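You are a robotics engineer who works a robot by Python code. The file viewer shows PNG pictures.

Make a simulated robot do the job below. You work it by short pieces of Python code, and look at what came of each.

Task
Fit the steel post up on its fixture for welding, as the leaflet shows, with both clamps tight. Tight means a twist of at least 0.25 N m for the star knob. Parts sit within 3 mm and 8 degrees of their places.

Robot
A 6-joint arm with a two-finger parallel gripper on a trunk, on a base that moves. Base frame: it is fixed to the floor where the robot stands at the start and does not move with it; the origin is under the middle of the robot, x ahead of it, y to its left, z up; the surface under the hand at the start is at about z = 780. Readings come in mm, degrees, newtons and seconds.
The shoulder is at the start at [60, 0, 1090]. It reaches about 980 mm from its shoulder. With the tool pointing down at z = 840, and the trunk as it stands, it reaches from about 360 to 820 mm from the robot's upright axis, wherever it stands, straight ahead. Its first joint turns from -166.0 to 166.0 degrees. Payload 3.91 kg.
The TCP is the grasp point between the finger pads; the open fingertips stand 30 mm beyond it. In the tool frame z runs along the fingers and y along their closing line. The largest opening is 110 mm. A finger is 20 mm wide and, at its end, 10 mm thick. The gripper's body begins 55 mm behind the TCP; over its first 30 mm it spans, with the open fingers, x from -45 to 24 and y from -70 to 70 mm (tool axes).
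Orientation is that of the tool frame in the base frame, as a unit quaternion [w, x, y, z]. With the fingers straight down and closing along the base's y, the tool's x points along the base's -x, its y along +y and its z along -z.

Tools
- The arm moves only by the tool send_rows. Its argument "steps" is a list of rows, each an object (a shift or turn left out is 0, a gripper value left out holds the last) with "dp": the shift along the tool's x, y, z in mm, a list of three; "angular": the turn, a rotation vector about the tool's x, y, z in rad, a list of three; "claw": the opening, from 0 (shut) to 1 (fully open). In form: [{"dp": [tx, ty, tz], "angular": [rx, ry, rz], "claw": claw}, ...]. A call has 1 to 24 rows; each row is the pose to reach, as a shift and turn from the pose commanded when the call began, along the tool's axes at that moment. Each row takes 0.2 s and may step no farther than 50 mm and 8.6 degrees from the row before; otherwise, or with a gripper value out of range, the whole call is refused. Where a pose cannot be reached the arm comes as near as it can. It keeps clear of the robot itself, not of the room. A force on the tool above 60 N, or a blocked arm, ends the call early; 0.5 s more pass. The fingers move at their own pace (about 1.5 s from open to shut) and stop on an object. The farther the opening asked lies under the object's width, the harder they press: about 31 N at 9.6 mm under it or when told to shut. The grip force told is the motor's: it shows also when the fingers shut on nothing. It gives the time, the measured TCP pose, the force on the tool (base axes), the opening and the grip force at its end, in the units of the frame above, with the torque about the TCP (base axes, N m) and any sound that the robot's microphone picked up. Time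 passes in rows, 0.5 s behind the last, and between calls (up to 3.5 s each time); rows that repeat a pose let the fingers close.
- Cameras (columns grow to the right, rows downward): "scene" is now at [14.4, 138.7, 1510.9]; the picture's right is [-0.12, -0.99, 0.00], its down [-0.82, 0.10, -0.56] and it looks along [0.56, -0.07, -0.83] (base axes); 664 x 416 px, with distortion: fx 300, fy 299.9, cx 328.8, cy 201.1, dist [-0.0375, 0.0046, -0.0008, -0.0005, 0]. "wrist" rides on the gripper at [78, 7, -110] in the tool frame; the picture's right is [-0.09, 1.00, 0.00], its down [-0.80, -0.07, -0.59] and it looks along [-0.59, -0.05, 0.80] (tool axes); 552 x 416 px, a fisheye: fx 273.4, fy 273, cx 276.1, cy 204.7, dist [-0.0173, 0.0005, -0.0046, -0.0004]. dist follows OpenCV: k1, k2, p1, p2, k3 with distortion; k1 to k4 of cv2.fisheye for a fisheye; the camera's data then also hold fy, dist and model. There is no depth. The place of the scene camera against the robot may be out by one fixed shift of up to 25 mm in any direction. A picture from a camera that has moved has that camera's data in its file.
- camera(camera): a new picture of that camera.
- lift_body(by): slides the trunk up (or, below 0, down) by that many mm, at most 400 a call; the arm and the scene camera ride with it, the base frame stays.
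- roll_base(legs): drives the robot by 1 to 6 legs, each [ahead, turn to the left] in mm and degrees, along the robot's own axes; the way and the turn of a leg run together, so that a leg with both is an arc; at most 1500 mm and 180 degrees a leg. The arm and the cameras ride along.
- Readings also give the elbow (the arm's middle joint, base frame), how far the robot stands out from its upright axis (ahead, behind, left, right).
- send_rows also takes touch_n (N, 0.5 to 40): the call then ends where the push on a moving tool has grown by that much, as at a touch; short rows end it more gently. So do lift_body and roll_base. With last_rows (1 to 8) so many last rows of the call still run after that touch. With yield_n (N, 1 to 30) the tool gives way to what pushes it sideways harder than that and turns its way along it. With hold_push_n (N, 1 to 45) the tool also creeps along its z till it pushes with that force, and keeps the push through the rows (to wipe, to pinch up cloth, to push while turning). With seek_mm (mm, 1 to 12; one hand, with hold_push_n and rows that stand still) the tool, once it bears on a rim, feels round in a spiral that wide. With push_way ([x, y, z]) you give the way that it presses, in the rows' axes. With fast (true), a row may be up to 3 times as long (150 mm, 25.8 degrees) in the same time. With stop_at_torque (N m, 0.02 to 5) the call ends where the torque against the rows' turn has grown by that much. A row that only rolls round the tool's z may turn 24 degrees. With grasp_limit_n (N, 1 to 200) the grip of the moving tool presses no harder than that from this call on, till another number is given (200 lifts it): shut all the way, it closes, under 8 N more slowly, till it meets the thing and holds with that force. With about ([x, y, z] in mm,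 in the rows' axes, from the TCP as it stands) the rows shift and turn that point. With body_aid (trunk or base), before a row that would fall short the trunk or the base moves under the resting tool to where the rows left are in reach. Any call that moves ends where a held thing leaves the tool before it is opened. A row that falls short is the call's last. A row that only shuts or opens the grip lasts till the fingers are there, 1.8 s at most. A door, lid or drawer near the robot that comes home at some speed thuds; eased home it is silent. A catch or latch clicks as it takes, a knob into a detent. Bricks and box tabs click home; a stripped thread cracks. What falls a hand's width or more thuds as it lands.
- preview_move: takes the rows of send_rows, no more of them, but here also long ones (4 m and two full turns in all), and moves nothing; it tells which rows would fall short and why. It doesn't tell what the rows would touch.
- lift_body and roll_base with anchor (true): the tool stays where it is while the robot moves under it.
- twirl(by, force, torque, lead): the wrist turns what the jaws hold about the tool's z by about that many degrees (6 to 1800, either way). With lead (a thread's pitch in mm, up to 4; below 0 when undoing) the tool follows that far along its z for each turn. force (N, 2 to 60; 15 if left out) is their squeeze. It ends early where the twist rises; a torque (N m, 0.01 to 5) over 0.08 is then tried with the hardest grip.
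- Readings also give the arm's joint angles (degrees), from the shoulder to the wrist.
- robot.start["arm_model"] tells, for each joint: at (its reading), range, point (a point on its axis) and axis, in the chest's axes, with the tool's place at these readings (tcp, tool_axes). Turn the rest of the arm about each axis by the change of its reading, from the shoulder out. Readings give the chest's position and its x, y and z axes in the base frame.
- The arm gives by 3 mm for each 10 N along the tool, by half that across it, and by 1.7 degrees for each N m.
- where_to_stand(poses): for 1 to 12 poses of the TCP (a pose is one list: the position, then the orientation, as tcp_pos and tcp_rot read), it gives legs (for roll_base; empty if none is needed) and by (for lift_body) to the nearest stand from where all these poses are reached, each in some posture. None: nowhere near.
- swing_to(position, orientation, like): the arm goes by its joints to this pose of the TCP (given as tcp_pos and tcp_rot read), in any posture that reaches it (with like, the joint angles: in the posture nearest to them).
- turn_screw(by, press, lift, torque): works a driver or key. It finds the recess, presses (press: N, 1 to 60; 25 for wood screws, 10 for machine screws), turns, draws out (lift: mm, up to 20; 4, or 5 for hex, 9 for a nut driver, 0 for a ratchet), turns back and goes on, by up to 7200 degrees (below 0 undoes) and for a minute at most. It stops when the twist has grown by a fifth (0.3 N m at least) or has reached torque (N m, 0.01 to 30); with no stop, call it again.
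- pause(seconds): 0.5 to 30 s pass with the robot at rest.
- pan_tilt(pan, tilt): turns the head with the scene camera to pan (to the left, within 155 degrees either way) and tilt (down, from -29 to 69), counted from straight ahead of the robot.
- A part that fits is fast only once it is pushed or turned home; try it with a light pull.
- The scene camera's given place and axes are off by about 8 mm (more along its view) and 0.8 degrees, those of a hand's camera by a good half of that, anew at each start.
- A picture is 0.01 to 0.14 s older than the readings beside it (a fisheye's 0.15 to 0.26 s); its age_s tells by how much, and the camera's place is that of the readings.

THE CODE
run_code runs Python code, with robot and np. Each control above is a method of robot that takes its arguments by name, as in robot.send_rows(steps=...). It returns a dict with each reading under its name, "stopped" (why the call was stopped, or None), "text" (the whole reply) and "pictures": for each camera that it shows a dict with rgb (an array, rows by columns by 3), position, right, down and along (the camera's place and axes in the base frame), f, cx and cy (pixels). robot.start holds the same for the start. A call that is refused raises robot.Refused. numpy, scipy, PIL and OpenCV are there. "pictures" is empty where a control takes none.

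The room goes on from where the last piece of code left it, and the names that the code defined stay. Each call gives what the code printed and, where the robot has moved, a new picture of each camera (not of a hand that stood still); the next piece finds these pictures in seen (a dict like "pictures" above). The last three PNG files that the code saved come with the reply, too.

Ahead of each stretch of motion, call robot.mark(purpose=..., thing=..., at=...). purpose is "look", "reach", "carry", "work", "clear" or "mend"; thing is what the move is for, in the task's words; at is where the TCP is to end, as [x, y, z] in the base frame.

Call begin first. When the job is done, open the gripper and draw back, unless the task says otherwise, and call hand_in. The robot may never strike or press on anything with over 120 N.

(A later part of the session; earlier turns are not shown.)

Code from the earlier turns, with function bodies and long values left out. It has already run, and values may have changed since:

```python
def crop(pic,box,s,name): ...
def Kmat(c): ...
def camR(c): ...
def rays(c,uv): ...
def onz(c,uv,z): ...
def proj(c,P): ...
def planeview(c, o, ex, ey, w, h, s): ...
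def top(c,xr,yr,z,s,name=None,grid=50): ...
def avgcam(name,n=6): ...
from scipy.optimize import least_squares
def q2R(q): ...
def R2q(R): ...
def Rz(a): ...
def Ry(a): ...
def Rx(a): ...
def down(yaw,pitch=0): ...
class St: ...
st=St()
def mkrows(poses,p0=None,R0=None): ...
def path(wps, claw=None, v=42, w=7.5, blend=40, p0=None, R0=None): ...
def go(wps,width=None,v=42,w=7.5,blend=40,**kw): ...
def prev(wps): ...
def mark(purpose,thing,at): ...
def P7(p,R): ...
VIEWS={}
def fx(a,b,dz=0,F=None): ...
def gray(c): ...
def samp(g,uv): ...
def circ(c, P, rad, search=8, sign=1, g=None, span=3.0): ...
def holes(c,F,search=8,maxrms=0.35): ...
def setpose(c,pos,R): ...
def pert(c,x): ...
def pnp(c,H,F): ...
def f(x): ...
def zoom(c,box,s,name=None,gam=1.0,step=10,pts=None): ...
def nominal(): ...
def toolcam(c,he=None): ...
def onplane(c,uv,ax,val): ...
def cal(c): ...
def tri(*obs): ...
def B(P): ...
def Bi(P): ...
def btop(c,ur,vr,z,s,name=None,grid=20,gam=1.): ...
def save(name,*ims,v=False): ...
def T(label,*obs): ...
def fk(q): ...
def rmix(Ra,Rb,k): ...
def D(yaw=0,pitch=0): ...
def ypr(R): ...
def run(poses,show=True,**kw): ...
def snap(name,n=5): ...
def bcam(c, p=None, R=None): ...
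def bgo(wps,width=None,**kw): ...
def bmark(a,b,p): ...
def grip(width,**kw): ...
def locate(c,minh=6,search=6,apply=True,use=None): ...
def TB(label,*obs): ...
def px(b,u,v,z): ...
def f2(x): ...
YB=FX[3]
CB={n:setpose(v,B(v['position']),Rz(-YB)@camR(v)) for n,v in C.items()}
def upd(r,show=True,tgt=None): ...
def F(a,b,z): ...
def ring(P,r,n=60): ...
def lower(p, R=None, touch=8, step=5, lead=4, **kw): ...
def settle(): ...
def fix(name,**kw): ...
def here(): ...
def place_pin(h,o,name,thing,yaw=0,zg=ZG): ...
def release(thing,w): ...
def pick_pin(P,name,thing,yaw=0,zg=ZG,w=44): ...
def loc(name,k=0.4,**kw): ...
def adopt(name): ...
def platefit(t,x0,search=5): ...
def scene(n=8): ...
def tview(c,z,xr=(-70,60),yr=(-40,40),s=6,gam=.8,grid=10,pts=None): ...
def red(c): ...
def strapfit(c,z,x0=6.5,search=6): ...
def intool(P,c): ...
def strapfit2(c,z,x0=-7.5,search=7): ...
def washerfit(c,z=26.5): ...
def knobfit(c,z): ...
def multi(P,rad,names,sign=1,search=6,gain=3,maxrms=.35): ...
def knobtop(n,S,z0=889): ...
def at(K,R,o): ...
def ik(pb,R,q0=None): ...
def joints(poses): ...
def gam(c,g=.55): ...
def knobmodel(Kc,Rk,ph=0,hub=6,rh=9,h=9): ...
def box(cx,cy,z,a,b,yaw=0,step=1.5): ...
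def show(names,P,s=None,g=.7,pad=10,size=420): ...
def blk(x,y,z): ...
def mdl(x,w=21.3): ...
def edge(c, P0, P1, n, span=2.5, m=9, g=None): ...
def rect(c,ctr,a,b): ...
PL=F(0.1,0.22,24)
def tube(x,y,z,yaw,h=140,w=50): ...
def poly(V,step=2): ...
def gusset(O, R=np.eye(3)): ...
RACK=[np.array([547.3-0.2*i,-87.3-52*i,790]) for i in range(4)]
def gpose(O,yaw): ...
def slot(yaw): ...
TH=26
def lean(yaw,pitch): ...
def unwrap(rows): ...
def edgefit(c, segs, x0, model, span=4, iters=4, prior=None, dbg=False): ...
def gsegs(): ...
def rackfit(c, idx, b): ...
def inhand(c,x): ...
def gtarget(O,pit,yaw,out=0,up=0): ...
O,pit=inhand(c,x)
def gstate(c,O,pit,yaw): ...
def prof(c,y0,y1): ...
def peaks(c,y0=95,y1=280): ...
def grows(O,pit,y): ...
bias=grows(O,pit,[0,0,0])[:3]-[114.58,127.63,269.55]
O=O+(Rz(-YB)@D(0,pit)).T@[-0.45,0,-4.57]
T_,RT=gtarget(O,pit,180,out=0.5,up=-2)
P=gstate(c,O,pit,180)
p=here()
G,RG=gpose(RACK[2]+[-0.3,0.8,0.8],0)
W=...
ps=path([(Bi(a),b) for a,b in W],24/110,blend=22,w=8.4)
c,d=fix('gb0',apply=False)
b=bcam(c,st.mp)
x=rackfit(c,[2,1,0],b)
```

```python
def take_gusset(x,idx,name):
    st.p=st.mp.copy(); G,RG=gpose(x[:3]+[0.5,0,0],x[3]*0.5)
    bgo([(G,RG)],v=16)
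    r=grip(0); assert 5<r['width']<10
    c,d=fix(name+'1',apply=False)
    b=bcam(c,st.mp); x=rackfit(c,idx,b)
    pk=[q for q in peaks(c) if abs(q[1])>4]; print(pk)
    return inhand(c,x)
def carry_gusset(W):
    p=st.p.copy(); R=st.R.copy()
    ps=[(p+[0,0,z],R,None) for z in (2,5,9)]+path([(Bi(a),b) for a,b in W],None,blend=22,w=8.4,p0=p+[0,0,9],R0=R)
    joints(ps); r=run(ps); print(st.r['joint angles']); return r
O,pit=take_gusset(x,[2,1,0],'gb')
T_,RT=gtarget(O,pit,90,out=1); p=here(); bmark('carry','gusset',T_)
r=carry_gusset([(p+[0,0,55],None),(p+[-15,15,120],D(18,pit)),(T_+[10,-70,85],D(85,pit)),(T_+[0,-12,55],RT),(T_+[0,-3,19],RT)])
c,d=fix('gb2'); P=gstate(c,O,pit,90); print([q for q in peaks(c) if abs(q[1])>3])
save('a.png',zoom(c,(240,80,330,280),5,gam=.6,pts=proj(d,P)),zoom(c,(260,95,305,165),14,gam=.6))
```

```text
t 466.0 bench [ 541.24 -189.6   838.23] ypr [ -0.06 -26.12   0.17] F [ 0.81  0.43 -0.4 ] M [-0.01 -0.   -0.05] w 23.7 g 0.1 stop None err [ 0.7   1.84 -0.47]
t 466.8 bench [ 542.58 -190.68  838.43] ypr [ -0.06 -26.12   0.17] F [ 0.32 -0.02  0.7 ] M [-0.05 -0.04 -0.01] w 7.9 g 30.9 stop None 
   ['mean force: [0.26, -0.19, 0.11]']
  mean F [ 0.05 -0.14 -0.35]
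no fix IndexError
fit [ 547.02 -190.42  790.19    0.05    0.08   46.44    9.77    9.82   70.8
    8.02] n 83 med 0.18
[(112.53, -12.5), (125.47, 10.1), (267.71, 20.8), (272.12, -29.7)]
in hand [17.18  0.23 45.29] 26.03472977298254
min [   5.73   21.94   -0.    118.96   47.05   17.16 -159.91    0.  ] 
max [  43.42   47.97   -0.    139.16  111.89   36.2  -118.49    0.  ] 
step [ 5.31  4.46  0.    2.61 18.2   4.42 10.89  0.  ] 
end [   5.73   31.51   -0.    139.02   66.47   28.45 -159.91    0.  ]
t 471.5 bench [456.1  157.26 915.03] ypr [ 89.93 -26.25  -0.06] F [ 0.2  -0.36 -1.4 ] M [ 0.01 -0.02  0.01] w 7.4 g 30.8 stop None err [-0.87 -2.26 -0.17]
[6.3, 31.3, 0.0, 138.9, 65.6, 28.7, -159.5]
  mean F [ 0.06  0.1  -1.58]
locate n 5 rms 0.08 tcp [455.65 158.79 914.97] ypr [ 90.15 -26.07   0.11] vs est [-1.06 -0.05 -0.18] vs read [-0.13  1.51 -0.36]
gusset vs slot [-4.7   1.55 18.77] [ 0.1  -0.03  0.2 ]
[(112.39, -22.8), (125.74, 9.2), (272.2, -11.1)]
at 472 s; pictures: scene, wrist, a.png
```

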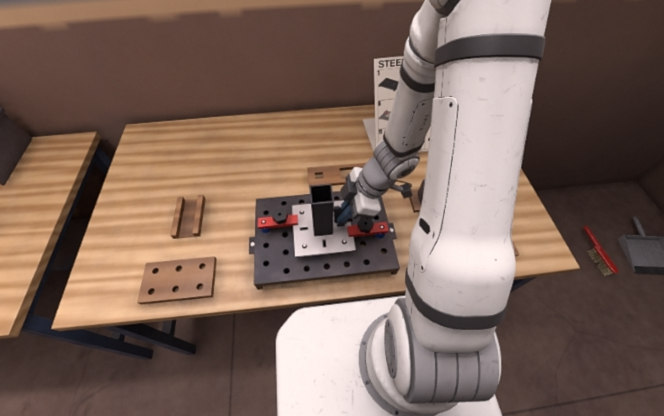

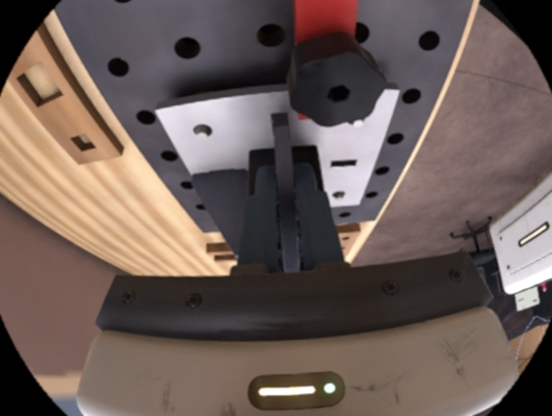

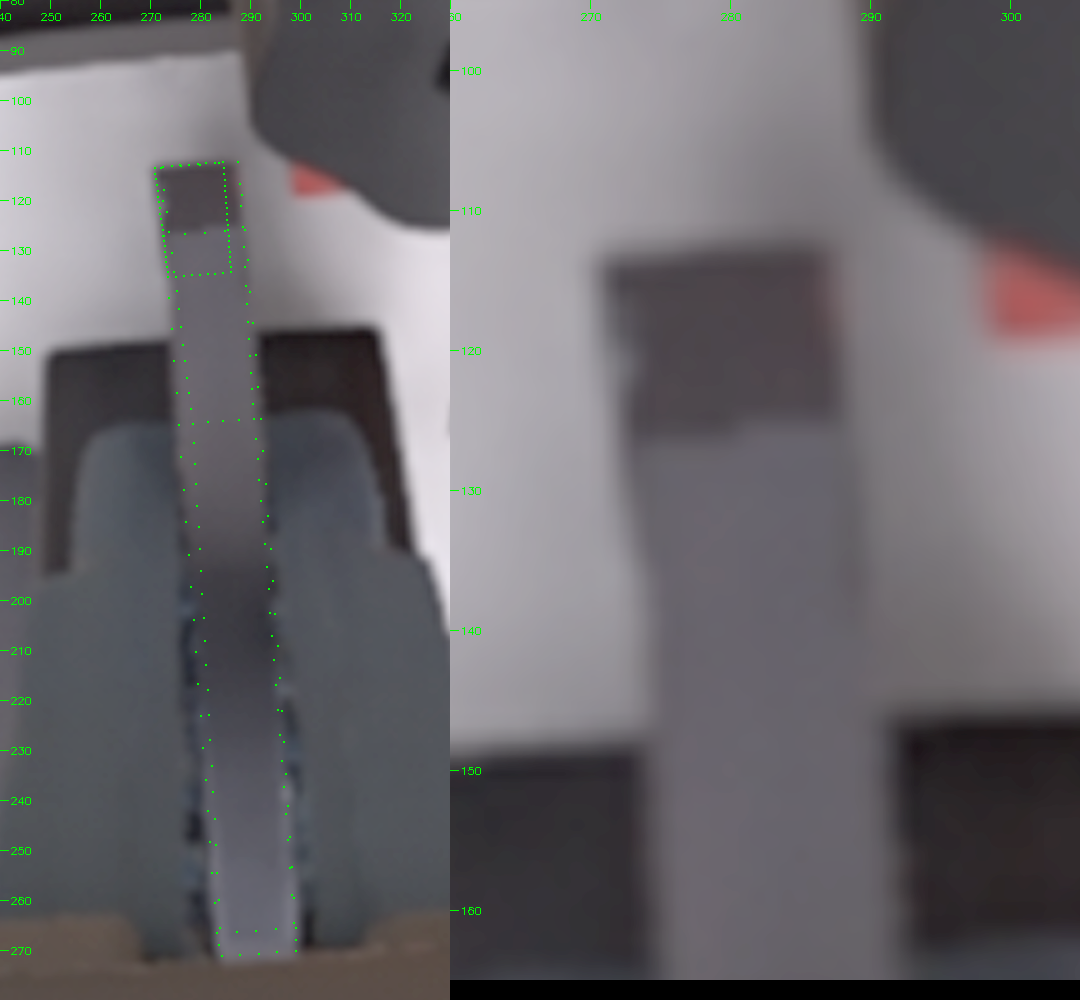

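```python
def gtarget(O,pit,yaw,out=0,up=0):
    R=D(yaw,pit); return at(slot(yaw)+Rz(yaw)@[-out,0,up],R,[O[0],-0.05,O[2]]),R
def seat_gusset(O,pit,yaw,name):
    O=np.array([O[0],-0.05,O[2]]); T_,RT=gtarget(O,pit,yaw,out=0.9,up=-2)
    r=lower(T_,RT,touch=6,step=2.5,lead=2)
    c,d=fix(name,minh=5); P=gstate(c,O,pit,yaw); print([q for q in peaks(c) if abs(q[1])>4])
    save('a.png',zoom(c,(240,80,330,280),5,gam=.6,pts=proj(d,P)),zoom(c,(260,95,305,165),14,gam=.6))
adopt('gb2'); seat_gusset(O,pit,90,'gb3')
```

```text
t 474.0 bench [457.38 162.38 895.13] ypr [ 90.09 -26.04   0.05] F [-0.9  -2.74  1.5 ] M [-0.06  0.03  0.03] w 7.4 g 30.7 stop None err [ 0.56 -0.23  0.93]
  mean F [-0.87 -3.25  1.88]
locate n 8 rms 0.09 tcp [457.57 163.46 895.24] ypr [ 90.11 -25.98   0.17] vs est [0.58 0.91 0.76] vs read [0.28 1.1  0.21]
gusset vs slot [-0.1  -0.6  -0.96] [0.15 0.05 0.18]
[(98.85, 17.7), (107.79, 14.0), (112.76, -18.1), (125.67, 8.5), (272.29, -7.7)]
at 475 s; pictures: scene, wrist, a.png
```

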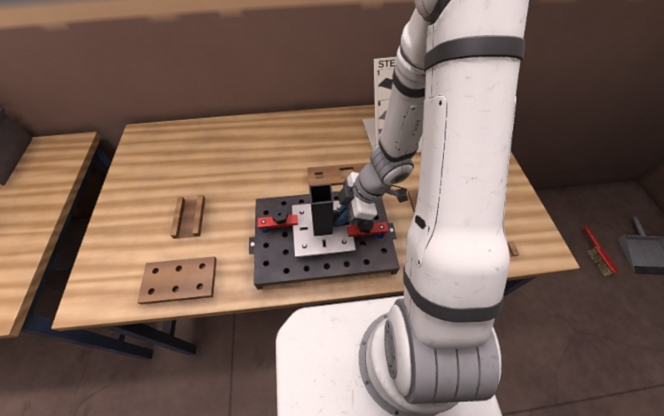

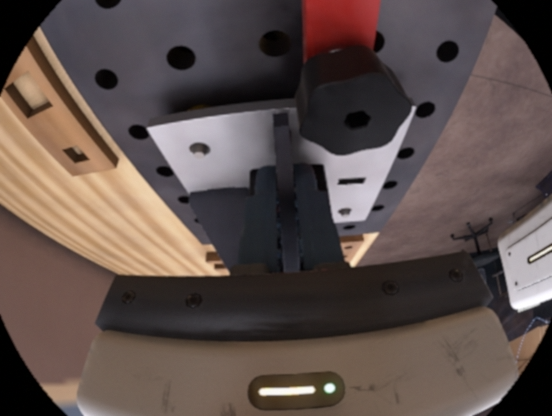

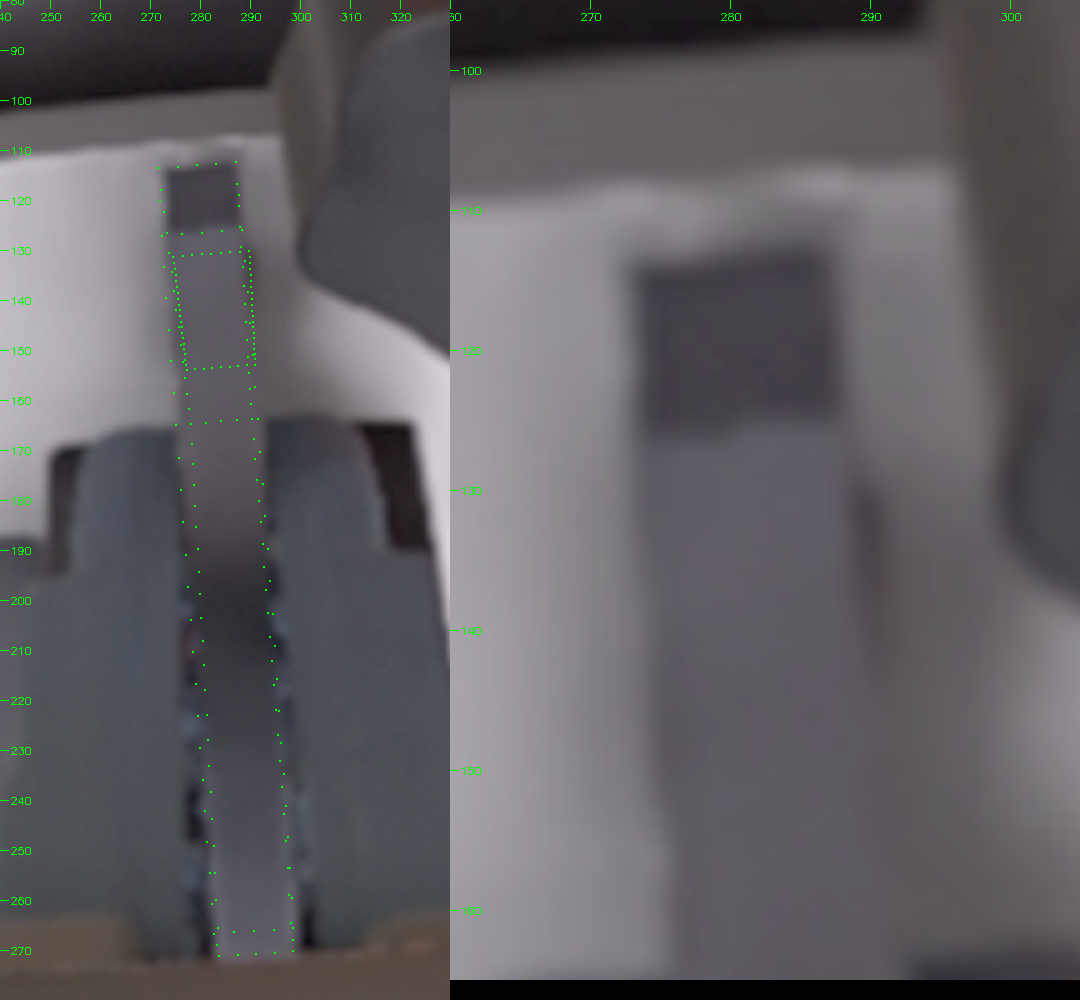

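```python
release('gusset',20)
p=here(); bmark('clear','gusset',p+[5,-65,95])
bgo([(p+[0,-28,55],None),(p+[5,-65,95],D(80,18))],24,blend=22)
bmark('reach','stand for the front gusset',here())
upd(robot.roll_base(legs=[[-95,0]],anchor=True)); print(B(st.r['chest position']),st.r['joint angles'])
c,d=fix('gc_',k=1.0,search=8)
G,RG=gpose(RACK[1]+[-0.3,0.8,0.8],0)
def jsim(q0,q1,n=11):
    ch=np.array(st.r['chest position']); A=np.array(st.r['chest axes']).T
    for q in np.linspace(q0,q1,n):
        p,R=fk(q); print(B(ch+A@p).round(),ypr(A@R).round())
qt,e=ik(G+[-8,0,75],RG,[30,50,0,111,-66,-14,38]); print(qt,e)
jsim(np.array(st.r['joint angles']),qt)
```

```text
t 475.8 bench [457.62 162.75 895.21] ypr [ 90.09 -26.04   0.05] F [-1.28 -0.25  0.4 ] M [ 0.05 -0.01 -0.03] w 19.5 g 0.1 stop None 
   ['mean force: [0.07, -0.03, -0.49]']
t 477.2 bench [462.58  98.24 990.21] ypr [ 79.56 -18.14  -0.09] F [-0.19 -0.05 -0.5 ] M [-0.02  0.04  0.  ] w 23.5 g 0.1 stop None err [ 0.01 -0.21 -0.03]
t 479.9 bench [462.49  97.81 990.01] ypr [ 79.65 -18.03  -0.04] F [ 0.7   0.09 -0.2 ] M [0.02 0.04 0.01] w 23.5 g 0.2 stop None 
[ -35.79  104.75 1134.7 ] [9.4, 25.6, 0.0, 122.6, 32.1, 35.8, -115.9]
  mean F [-0.23 -0.26  0.27]
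locate n 15 rms 0.05 tcp [461.85  97.95 990.11] ypr [ 79.74 -18.16   0.15] vs est [-0.64  0.14  0.1 ] vs read [-0.32  0.12 -0.  ]
[  30.18   40.71   -0.    113.38 -103.15  -13.05   75.98] 9.033294934605616e-05
[464.  97. 990.] [ 80. -18.  -0.]
[468.  50. 975.] [ 69. -10.  -0.]
[476.   5. 964.] [60. -4. -4.]
[487. -35. 958.] [ 50.  -1. -10.]
[501. -69. 954.] [ 42.  -2. -15.]
[515. -96. 951.] [ 35.  -6. -20.]
[ 528. -116.  948.] [ 29. -12. -22.]
[ 538. -128.  942.] [ 23. -18. -20.]
[ 544. -135.  935.] [ 17. -23. -16.]
[ 542. -138.  925.] [  9. -26.  -9.]
[ 534. -138.  913.] [  0. -26.  -0.]
at 480 s; pictures: scene, wrist
```

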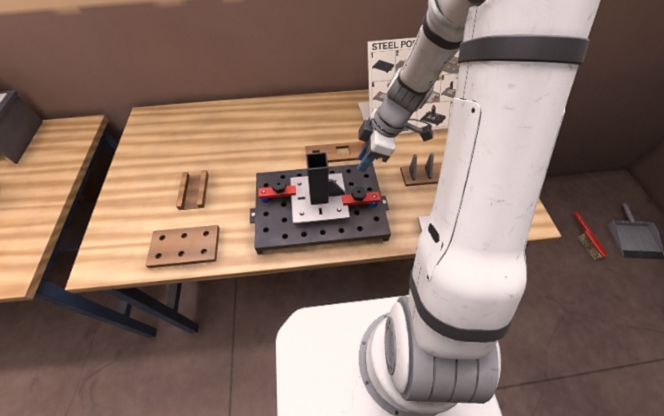

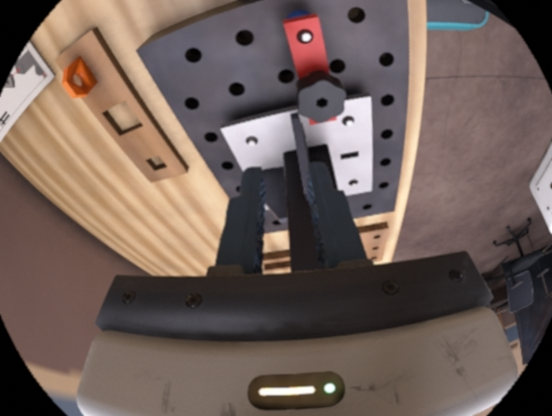

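```python
bmark('reach','gusset',G)
H_=G+[-8,0,68]
r=upd(robot.swing_to(position=[float(v) for v in Bi(H_)-st.off],orientation=R2q(RG),like=[float(v) for v in qt])); print(st.r['joint angles'])
c,d=fix('gc0',apply=False)
b=bcam(c,st.mp); x=rackfit(c,[1,0],b)
save('a.png',*show([b],np.r_[gusset(x[:3]),gusset(x[:3]+[0,52,0])],size=700,g=.6))
T_,RT=gtarget([17,0,45],26,-90,out=1)
def Wleft(p,T_,RT,pit): return [(p+[0,0,50],None),(p+[-35,10,95],D(0,pit+3)),([375,70,955],D(-8,34)),([368,250,960],D(-45,32)),(T_+[-30,60,70],D(-82,pit)),(T_+[0,14,52],RT),(T_+[0,3,19],RT)]
ps=path([(Bi(G),RG)])+path([(Bi(a),b) for a,b in Wleft(G,T_,RT,26)],None,blend=22,w=8.4,p0=Bi(G),R0=RG); Q=joints(ps); print(Q[:,[3,4,5,6]].round().tolist())
```

```text
t 484.7 bench [ 532.86 -138.79  906.11] ypr [  0.3  -25.81  -0.31] F [ 0.15 -0.17 -0.1 ] M [ 0.    0.   -0.01] w 23.5 g 0.1 stop None 
[30.0, 41.7, 0.0, 112.8, -102.0, -12.8, 74.7]
  mean F [ 0.08  0.14 -0.3 ]
locate n 2 rms 0.00 tcp [ 532.91 -138.84  906.23] ypr [  0.21 -25.91  -0.15] vs est [ 0.05 -0.04  0.12] vs read [-0.07  0.03  0.42]
fit [ 544.7  -139.07  790.58   -0.5    -0.47   44.84    9.65    9.49   72.04
    7.79] n 52 med 0.20
min [-39.87  21.4   -0.   109.26 -95.28 -50.97 -38.34   0.  ] 
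max [ 30.78  50.76   0.   155.44 151.22 -12.51  67.77   0.  ] 
step [12.24  5.64  0.    6.82 25.    4.08 17.25  0.  ] 
end [-30.66  41.91  -0.   109.83 148.83 -46.71 -33.97   0.  ]
[[113.0, -95.0, -13.0, 68.0], [112.0, -85.0, -13.0, 58.0], [111.0, -78.0, -13.0, 50.0], [110.0, -74.0, -13.0, 47.0], [111.0, -80.0, -13.0, 53.0], [112.0, -92.0, -13.0, 65.0], [118.0, -86.0, -14.0, 58.0], [124.0, -72.0, -15.0, 45.0], [131.0, -51.0, -16.0, 28.0], [137.0, -34.0, -19.0, 15.0], [143.0, -21.0, -22.0, 7.0], [149.0, -10.0, -26.0, 2.0], [154.0, -0.0, -30.0, 0.0], [155.0, 17.0, -31.0, -2.0], [153.0, 41.0, -29.0, -6.0], [150.0, 66.0, -29.0, -13.0], [144.0, 89.0, -30.0, -22.0], [138.0, 109.0, -34.0, -30.0], [132.0, 121.0, -37.0, -34.0], [127.0, 131.0, -40.0, -37.0], [121.0, 140.0, -44.0, -38.0], [115.0, 147.0, -48.0, -38.0], [111.0, 151.0, -51.0, -37.0], [109.0, 151.0, -51.0, -36.0], [110.0, 150.0, -48.0, -35.0], [110.0, 149.0, -47.0, -34.0]]
at 485 s; pictures: scene, wrist, a.png
```

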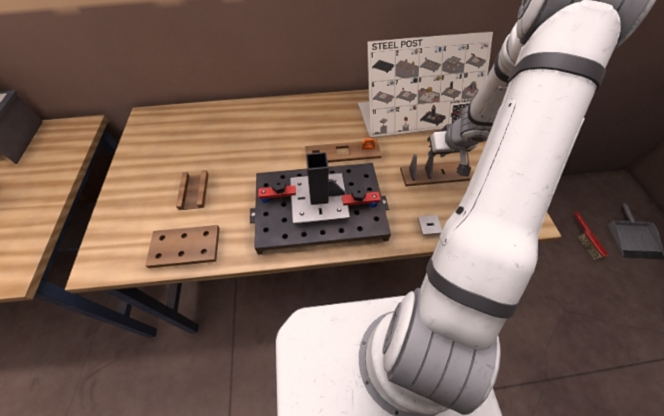

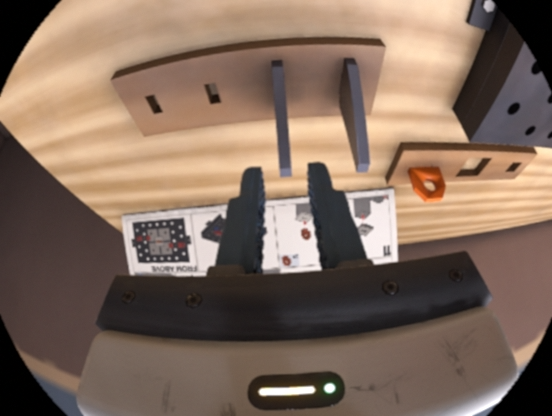

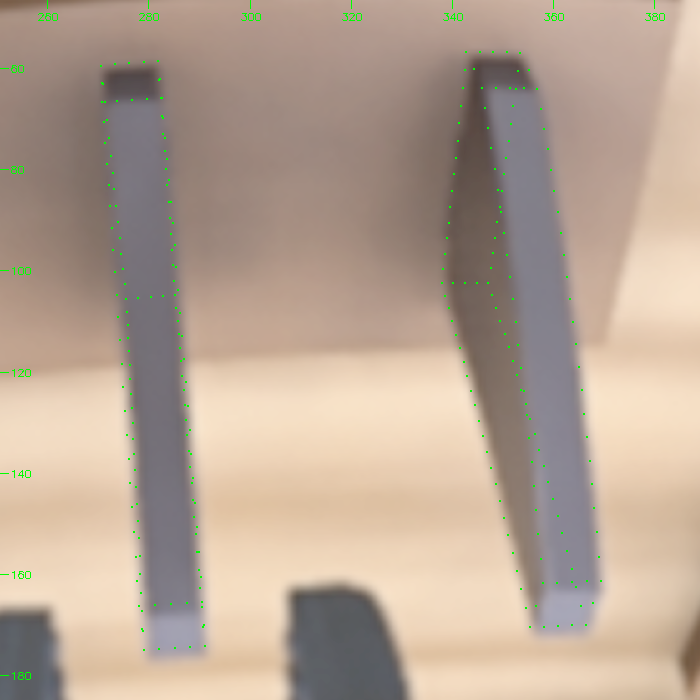

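```python
def Wleft(p,T_,RT,pit): return [(p+[0,0,50],None),(p+[-35,10,95],D(0,pit+3)),([418,50,954],D(-12,30)),([392,165,956],D(-32,30)),([392,255,960],D(-55,30)),(T_+[-25,55,68],D(-82,pit)),(T_+[0,14,52],RT),(T_+[0,3,19],RT)]
def handpts(w,held=None):
    g=lambda xs,ys,zs: np.array([(a,b,c) for a in xs for b in ys for c in zs],float); L=np.linspace
    P=[g(L(-10,10,3),[-w/2-10,-w/2,w/2,w/2+10],L(0,30,4)),g(L(-10,10,3),[-w/2-14,w/2+14],L(-55,0,6)),g(L(-45,24,8),L(-62,62,13),L(-110,-55,6)),g(L(60,100,4),L(-14,25,4),L(-135,-95,4))]
    return np.vstack(P+([held] if held is not None else []))
BOX={'tube':(PL+[-25,-25,0],PL+[25,25,150]),'knobL':(F(5,85,0),F(45,125,65)),'knobR':(F(-45,-125,0),F(-5,-85,65)),'gR':(PL+[-4,-50,0],PL+[4,-26,70]),'g0':(RACK[0]+[-10,-4,0],RACK[0]+[23,4,70])}
def clear(ps,P,names=None):
    for k,(lo,hi) in BOX.items():
        if names and k not in names: continue
        dm=[np.linalg.norm(np.maximum(0,np.maximum(lo-X,X-hi)),axis=1).min() for X in (B(p+P@R.T) for p,R,_ in ps)]
        print(k,np.round(dm).astype(int).tolist())
held=np.r_[gusset([0,0,0]),[[10,0,-8],[-10,0,-8]]]@(Rz(-YB)@D(0,26))+[17,0,45]
ps=path([(Bi(G),RG)])+path([(Bi(a),b) for a,b in Wleft(G,T_,RT,26)],None,blend=22,w=8.4,p0=Bi(G),R0=RG); Q=joints(ps); print(Q[:,[3,4,5,6]].round().tolist())
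clear(ps,handpts(8,held))
print(robot.preview_move(steps=mkrows(ps[3:][-24:]))['text'])
```

```text
min [-37.92  22.45  -0.   109.29 -95.28 -50.58 -39.13   0.  ] 
max [ 30.86  50.76   0.   147.57 151.16 -12.51  67.77   0.  ] 
step [10.45  5.88  0.    6.5  23.75  4.94 16.92  0.  ] 
end [-30.66  41.91  -0.   109.83 148.83 -46.71 -33.97   0.  ]
[[113.0, -95.0, -13.0, 68.0], [112.0, -85.0, -13.0, 58.0], [111.0, -78.0, -13.0, 50.0], [110.0, -74.0, -13.0, 47.0], [111.0, -81.0, -13.0, 53.0], [112.0, -93.0, -13.0, 66.0], [118.0, -85.0, -14.0, 57.0], [125.0, -70.0, -14.0, 45.0], [131.0, -47.0, -14.0, 28.0], [137.0, -27.0, -15.0, 14.0], [142.0, -9.0, -17.0, 4.0], [146.0, 6.0, -19.0, -2.0], [148.0, 29.0, -21.0, -10.0], [147.0, 53.0, -23.0, -17.0], [145.0, 76.0, -25.0, -24.0], [141.0, 97.0, -28.0, -31.0], [135.0, 113.0, -33.0, -35.0], [129.0, 126.0, -38.0, -38.0], [123.0, 136.0, -42.0, -39.0], [117.0, 144.0, -47.0, -39.0], [111.0, 150.0, -50.0, -38.0], [109.0, 151.0, -51.0, -36.0], [110.0, 150.0, -48.0, -35.0], [110.0, 149.0, -47.0, -34.0]]
tube [267, 267, 267, 267, 267, 266, 260, 232, 193, 155, 119, 84, 47, 21, 21, 13, 14, 13, 18, 35, 46, 22, 8, 4]
knobL [380, 378, 377, 377, 377, 378, 376, 353, 317, 283, 252, 224, 191, 162, 140, 117, 93, 74, 58, 43, 32, 12, 5, 10]
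knobR [177, 173, 171, 171, 172, 175, 175, 156, 128, 106, 77, 42, 11, 12, 27, 51, 79, 105, 126, 147, 159, 133, 119, 114]
gR [245, 244, 243, 243, 243, 244, 238, 215, 179, 148, 123, 109, 77, 48, 34, 35, 43, 60, 73, 90, 99, 73, 59, 55]
g0 [34, 31, 29, 29, 29, 32, 38, 33, 47, 77, 115, 154, 190, 227, 264, 292, 321, 345, 363, 380, 388, 358, 342, 337]
every row is in reach
at 485 s; pictures: scene, wrist
```

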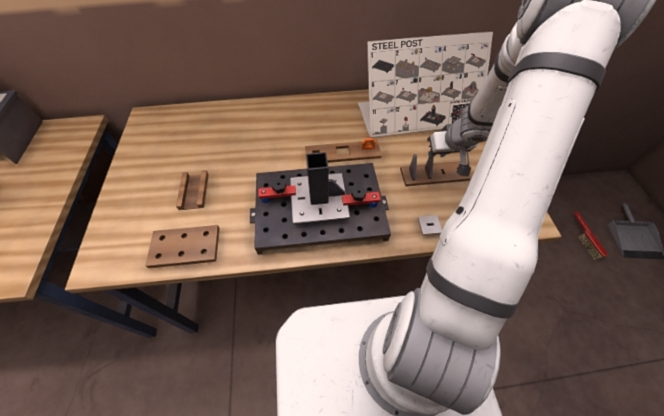

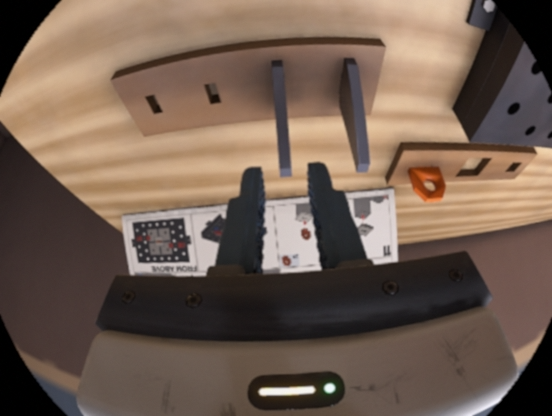

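```python
ch=np.array(st.r['chest position']); A=np.array(st.r['chest axes']).T
for lift,dest in ((45,[0,30,85]),(100,[0,45,110]),(130,[0,60,140])):
    qa,e=ik(G+[0,0,lift],RG,qt); qb,e=ik(T_+dest,RT,[-31,42,0,110,149,-47,-34]); print(qa,qb)
    pj=[(ch+A@fk(q)[0],A@fk(q)[1],None) for q in np.linspace(qa,qb,21)]
    print([B(p).round().tolist() for p,_,_ in pj[::2]]); clear(pj,handpts(8,held),['tube','knobL','g0'])
```

```text
[ 29.69  44.97  -0.   111.44 -92.67 -12.53  65.68] [-33.23  35.77   0.   107.07 153.5  -55.18 -37.93]
[[542.0, -139.0, 883.0], [595.0, -82.0, 908.0], [643.0, -32.0, 938.0], [679.0, 9.0, 970.0], [700.0, 42.0, 998.0], [704.0, 69.0, 1018.0], [689.0, 95.0, 1026.0], [654.0, 127.0, 1021.0], [602.0, 169.0, 1008.0], [535.0, 227.0, 992.0], [457.0, 299.0, 981.0]]
tube [267, 241, 216, 196, 177, 148, 124, 106, 95, 93, 86, 82, 83, 80, 69, 54, 38, 14, 24, 4, 31]
knobL [379, 352, 329, 311, 291, 266, 245, 227, 212, 199, 190, 178, 166, 155, 145, 132, 122, 118, 91, 53, 36]
g0 [33, 8, 14, 55, 88, 102, 122, 142, 163, 182, 199, 215, 232, 247, 250, 247, 250, 264, 290, 325, 371]
[  29.69   38.23   -0.    112.31 -116.91  -14.07   90.57] [-34.59  34.08   0.   104.98 155.12 -58.96 -38.96]
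[[542.0, -138.0, 938.0], [597.0, -70.0, 961.0], [648.0, -9.0, 994.0], [690.0, 39.0, 1031.0], [717.0, 73.0, 1064.0], [725.0, 96.0, 1087.0], [711.0, 115.0, 1092.0], [676.0, 139.0, 1080.0], [620.0, 177.0, 1055.0], [545.0, 235.0, 1026.0], [457.0, 314.0, 1006.0]]
tube [267, 237, 212, 195, 165, 140, 121, 110, 110, 109, 111, 116, 119, 118, 107, 93, 73, 48, 50, 13, 46]
knobL [387, 359, 335, 318, 294, 270, 253, 242, 235, 229, 220, 212, 204, 197, 189, 177, 164, 153, 116, 75, 61]
g0 [52, 33, 56, 97, 139, 157, 180, 203, 225, 244, 259, 272, 283, 293, 303, 295, 287, 290, 310, 343, 391]
[  29.69   34.75   -0.    112.28 -127.96  -15.96  102.  ] [-35.91  32.21   0.   102.4  156.64 -63.39 -40.1 ]
[[542.0, -138.0, 968.0], [599.0, -63.0, 993.0], [654.0, 5.0, 1030.0], [699.0, 57.0, 1074.0], [728.0, 92.0, 1115.0], [738.0, 112.0, 1142.0], [725.0, 126.0, 1148.0], [689.0, 146.0, 1131.0], [630.0, 183.0, 1098.0], [551.0, 244.0, 1061.0], [457.0, 329.0, 1036.0]]
tube [268, 236, 212, 193, 163, 142, 132, 129, 131, 135, 144, 152, 157, 156, 143, 128, 107, 82, 74, 31, 61]
knobL [395, 366, 343, 327, 302, 280, 267, 261, 260, 254, 249, 245, 241, 236, 229, 219, 203, 189, 145, 104, 91]
g0 [70, 63, 89, 131, 173, 195, 221, 248, 270, 290, 307, 319, 327, 333, 340, 338, 323, 319, 333, 365, 413]
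at 485 s; pictures: none, as the robot has not moved
```

```python
qa,e=ik(G+[0,0,95],D(0,30),qt); qb,e=ik(T_+[45,70,100],RT,[-31,42,0,110,149,-47,-34]); print(qa,qb)
MID=[(B(ch+A@fk(q)[0]),A@fk(q)[1]) for q in np.linspace(qa,qb,9)]
def Wleft(p,T_,RT): return [(p+[0,0,55],None)]+MID+[(T_+[-2,16,66],RT),(T_+[0,3,19],RT)]
ps=path([(Bi(G),RG)])+path([(Bi(a),b) for a,b in Wleft(G,T_,RT)],None,blend=22,w=8.4,p0=Bi(G),R0=RG); Q=joints(ps); clear(ps,handpts(8,held),['tube','knobL','g0'])
assert Q[:,4].max()<160 and Q[:,4].min()>-160 and Q[:,5].max()<-10
x[0]=545.8; x[3]=0
O,pit=take_gusset(x,[1,0],'gc')
```

```text
[ 30.44  38.75  -0.   114.31 -91.69 -14.65  64.86] [-34.09  40.53   0.    94.3  155.91 -62.66 -41.33]
min [-33.52  37.95  -0.    95.13 -95.28 -61.71 -41.34   0.  ] 
max [ 30.05  50.76   0.   113.86 155.51 -12.51  67.89   0.  ] 
step [ 4.43  4.85  0.    7.32 17.21  5.34 14.63  0.  ] 
end [-30.66  41.91  -0.   109.83 148.83 -46.71 -33.97   0.  ]
tube [267, 267, 267, 267, 267, 267, 265, 246, 226, 210, 187, 159, 137, 130, 131, 129, 133, 134, 112, 98, 82, 64, 62, 64, 57, 65, 41, 16, 8, 4]
knobL [380, 378, 377, 377, 377, 379, 382, 366, 347, 334, 310, 287, 267, 248, 237, 224, 210, 197, 186, 175, 163, 148, 125, 91, 65, 49, 32, 15, 6, 10]
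g0 [34, 31, 29, 29, 29, 33, 45, 36, 52, 87, 128, 149, 176, 203, 224, 243, 261, 279, 293, 288, 289, 300, 320, 347, 376, 398, 376, 352, 341, 337]
t 487.1 bench [ 543.04 -138.47  838.21] ypr [ -0.43 -26.21   0.28] F [ 0.57 -0.57  1.1 ] M [ 0.03 -0.01 -0.01] w 23.5 g 0.0 stop None err [1.89 0.6  0.67]
t 487.8 bench [ 543.29 -138.61  837.91] ypr [ -0.43 -26.21   0.28] F [ 0.75 -0.83  0.  ] M [ 0.01 -0.03 -0.01] w 7.5 g 30.9 stop None 
   ['mean force: [-0.12, 0.0, 0.28]']
  mean F [-0.18  0.21  0.01]
no fix IndexError
fit [ 543.11 -139.4   794.11   -1.46   -1.66   44.29    6.09    9.61   69.06
    7.86] n 46 med 0.26
[(113.48, -12.8), (126.75, 10.3), (269.5, 16.9), (272.37, -28.4)]
in hand [19.41 -0.85 39.27] 26.062857652901737
at 488 s; pictures: scene, wrist
```

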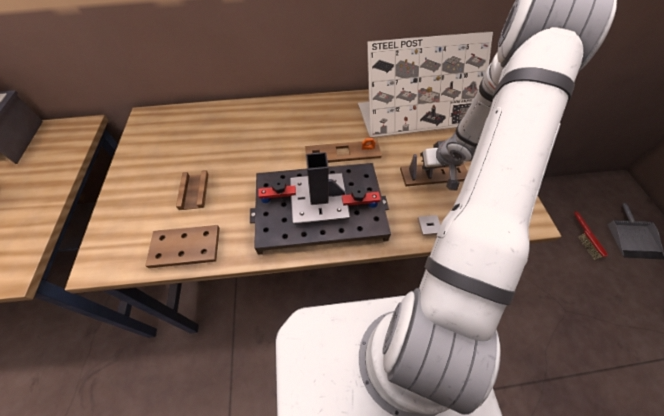

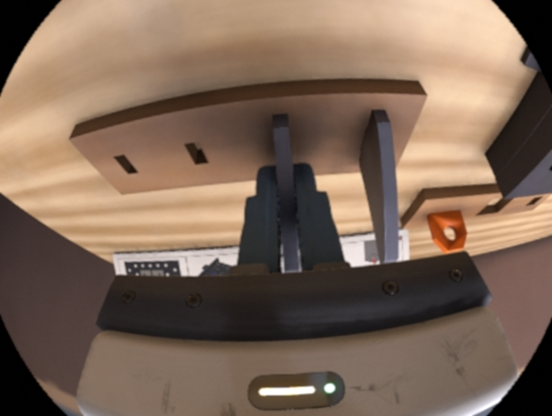

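```python
OA=np.array([16.5,-0.05,43.77])
def byrows(rows,pit):
    ob=np.array(rows)+bias[:len(rows)]
    s=least_squares(lambda y:np.r_[grows(OA,pit,[y[0],y[1],0])[:len(rows)]-ob,y*.02],[0,0]); print('shift',s.x,s.fun)
    return OA+(Rz(-YB)@D(0,pit)).T@[s.x[0],0,s.x[1]]
print(byrows([112.53,125.47,267.71],26.03))
O=byrows([113.48,126.75,269.5],pit); print(O)
T_,RT=gtarget(O,pit,-90,out=1); p=here(); bmark('carry','gusset',T_)
r=carry_gusset(Wleft(p,T_,RT))
c,d=fix('gc2',minh=5); P=gstate(c,O,pit,-90); print([q for q in peaks(c) if abs(q[1])>3])
save('a.png',zoom(c,(240,80,330,280),5,gam=.6,pts=proj(d,P)),zoom(c,(260,95,305,165),14,gam=.6))
```

```text
shift [-0.7  -0.78] [ 0.01 -0.01  0.   -0.01 -0.02]
[17.47 -0.05 44.16]
shift [-0.89  0.21] [ 0.1  -0.11  0.01 -0.02  0.  ]
[17.21 -0.05 43.19]
min [-33.58  38.12  -0.    95.07 -96.19 -61.53 -41.19   0.  ] 
max [ 29.81  50.52   0.   114.01 155.48 -12.66  69.37   0.  ] 
step [ 4.4   4.28  0.    7.31 16.87  5.29 12.42  0.  ] 
end [-30.59  42.08  -0.   109.88 148.64 -46.56 -33.83   0.  ]
t 495.0 bench [458.61 272.28 913.31] ypr [-90.24 -25.94   0.36] F [ 0.48 -0.59 -1.4 ] M [ 0.04  0.02 -0.01] w 7.7 g 31.2 stop None err [ 1.69  0.8  -0.01]
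[-30.3, 42.2, 0.0, 109.5, 148.5, -46.5, -33.8]
  mean F [-0.31  0.64 -1.44]
locate n 5 rms 0.06 tcp [457.64 271.49 913.67] ypr [-90.11 -25.98   0.49] vs est [ 0.21 -0.23  0.35] vs read [-0.85 -0.86 -0.05]
gusset vs slot [-4.08  1.08 19.34] [0.44 0.08 0.1 ]
[(106.76, -17.4), (120.32, 11.1), (266.91, -16.4), (271.08, 12.2)]
at 495 s; pictures: scene, wrist, a.png
```

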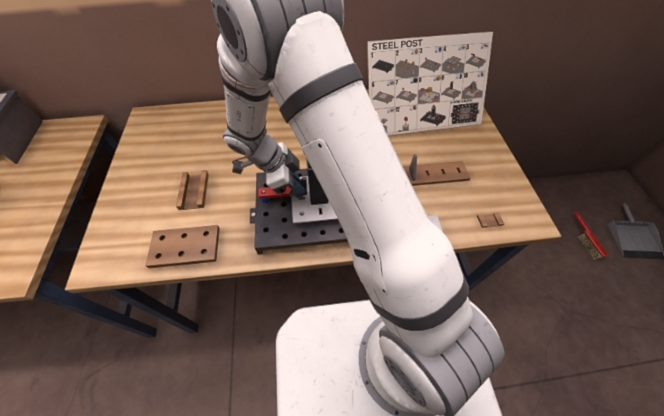

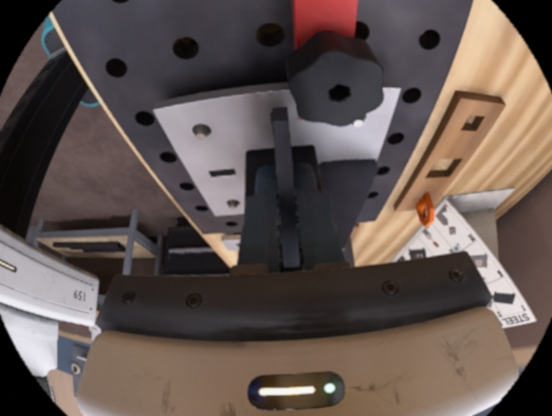

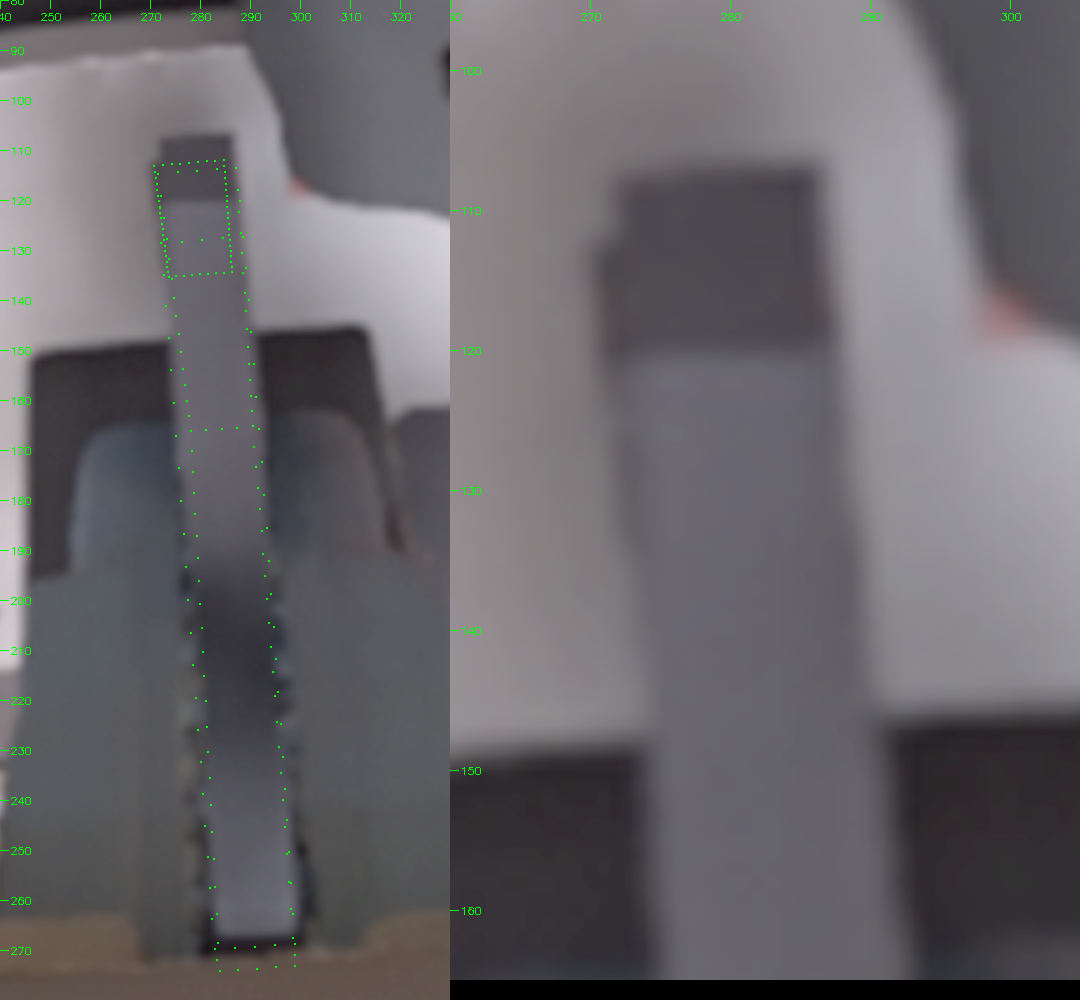

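```python
c2=snap('gc2b',20); print(peaks(c2))
save('a.png',zoom(c2,(265,95,300,140),14,gam=.5),zoom(c2,(272,240,307,285),14,gam=.5),zoom(VIEWS['ga2b'],(272,240,307,285),14,gam=.5))
ob=np.array([106.76,120.32,266.91])+bias
for pr in ([.01,.01,.01],[.01,.01,10],[.3,.01,.3]):
    s=least_squares(lambda y:np.r_[grows(O,pit,y)[[0,1,3]]-ob,y*np.array(pr)],[0,-4,0]); print(s.x,s.fun[:3])
def widths(c,rows):
    g=gray(c); out=[]
    for y in rows:
        x0=279.6+(y-108)*11/158; xs=np.arange(-12,12.01,.25); v=np.mean([samp(g,np.c_[x0+xs+k*.07,0*xs+y+k]) for k in (-2,-1,0,1,2)],0); dv=np.diff(v)**2; xm=(xs[1:]+xs[:-1])/2
        L=(xm<-4.5)&(xm>-10.5); R_=(xm>4.5)&(xm<10.5); out.append((dv[R_]*xm[R_]).sum()/dv[R_].sum()-(dv[L]*xm[L]).sum()/dv[L].sum())
    return np.array(out)
print(widths(c2,[140,144]),widths(VIEWS['ga2b'],[142,146]))
S=scene(); save('b.png',top(S,(490,610),(-300,-30),790,4),top(CB['S0'],(490,610),(-300,-30),790,4),v=True)
```

```text
[(99.7, -2.1), (106.76, -17.0), (120.35, 10.8), (191.49, -2.3), (229.25, 1.5), (236.17, 1.4), (254.96, 1.0), (262.56, -2.2), (266.92, -16.1), (271.06, 12.1)]
[-1.98 -2.84  3.  ] [ 0. -0.  0.]
[-1.23 -3.58  0.  ] [ 0.5  -0.51  0.05]
[-1.33 -3.44  0.98] [ 0.4  -0.3  -0.05]
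[16.83 16.67] [15.7  15.84]
scene 8 [-6.48 -8.19 -1.88 -0.47  0.43 -0.02] 0.042472185184011746
at 495 s; pictures: a.png, b.png
```

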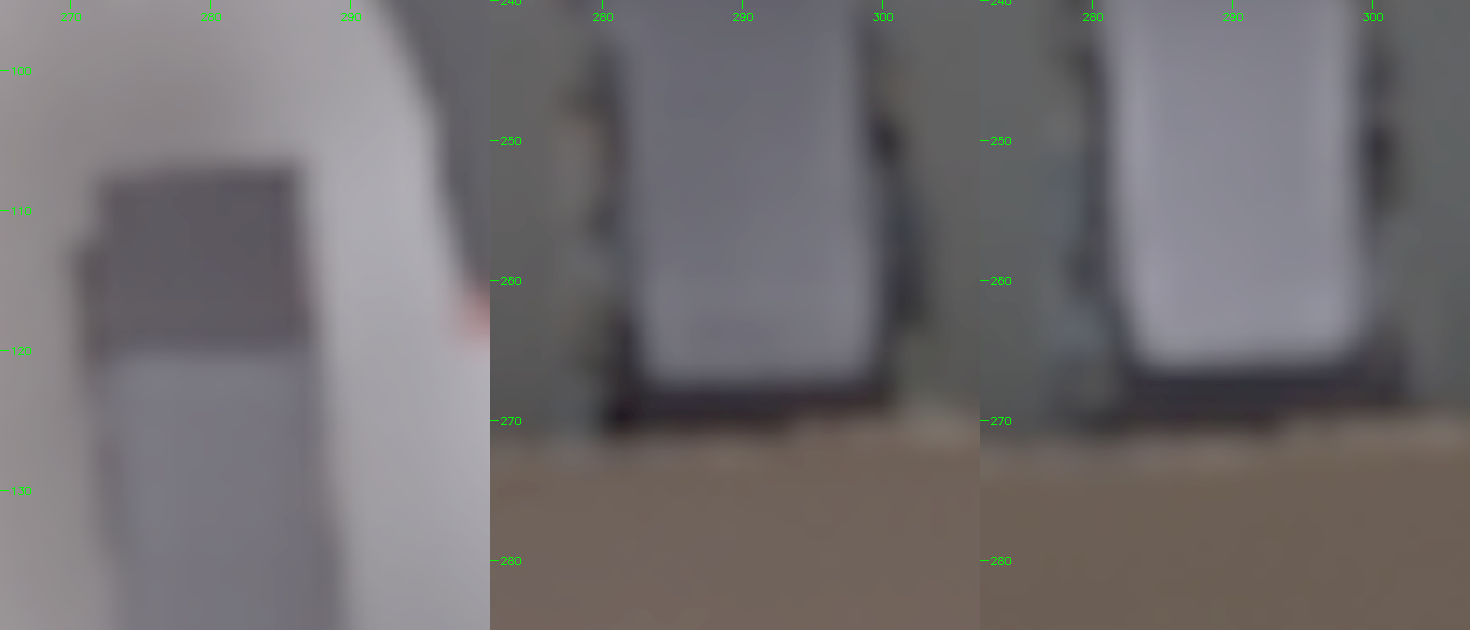

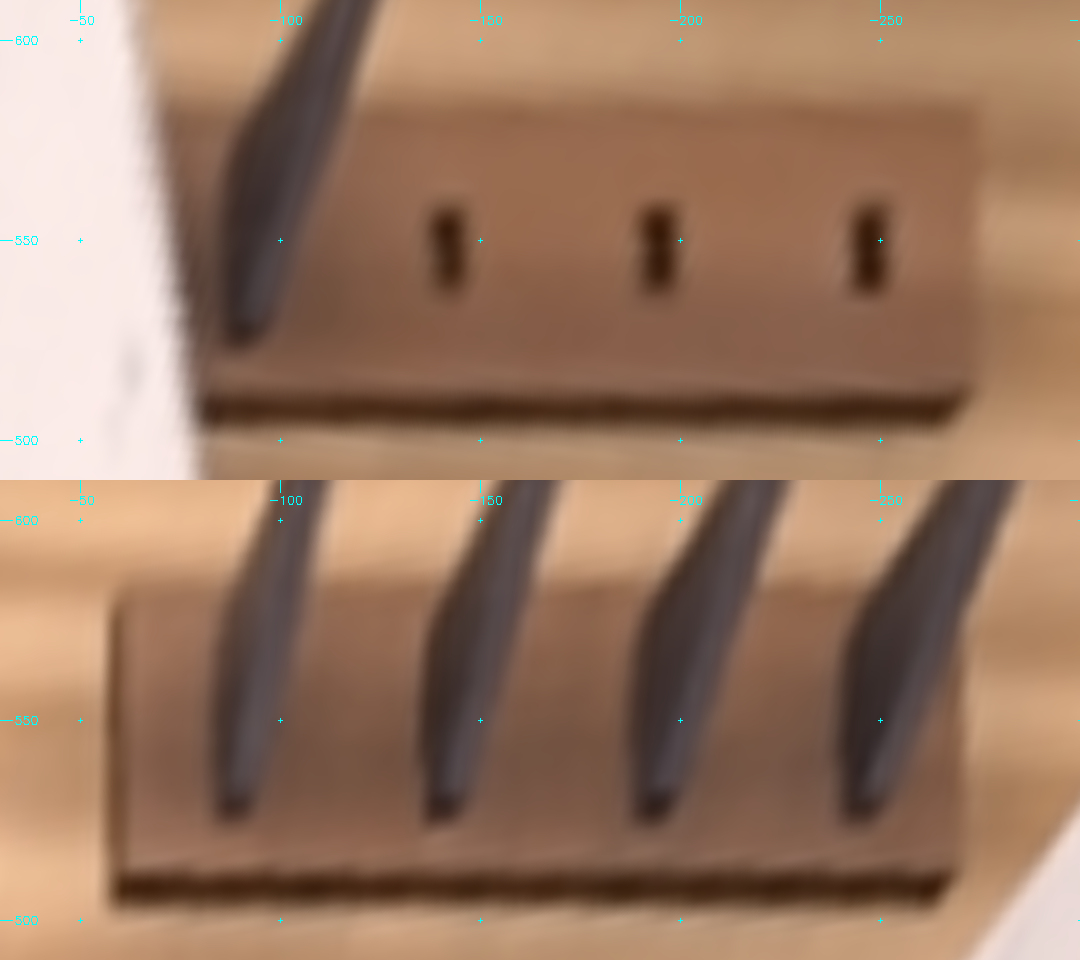

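```python
O=O+(Rz(-YB)@D(0,pit)).T@[-1.5,0,-3.5]
adopt('gc2'); seat_gusset(O,pit,-90,'gc3')
```

```text
t 497.8 bench [456.51 265.99 899.51] ypr [-90.04 -26.43  -0.21] F [-0.07  1.02 -2.3 ] M [-0.31 -0.02 -0.03] w 7.7 g 30.5 stop stopped in row 8: the force on the tool changed by as much as was asked; the commanded pose now lies on the row's line, as far along as the tool got 
   ["stopped in row 8: the force on the tool changed by as much as was asked; the commanded pose now lies on the row's line, as far along as the tool got"]
  mean F [-0.61  1.19 -2.87]
locate n 8 rms 0.10 tcp [456.52 266.93 898.26] ypr [-89.9  -26.44  -0.09] vs est [ 0.01  0.94 -1.25] vs read [ 0.01  0.94 -1.25]
gusset vs slot [-0.62 -0.47  0.46] [-0.08 -0.38  0.06]
[(100.37, 11.0), (102.51, -6.3), (106.88, -15.7), (120.23, 10.1), (266.97, -15.3), (271.07, 10.7)]
at 498 s; pictures: scene, wrist, a.png
```

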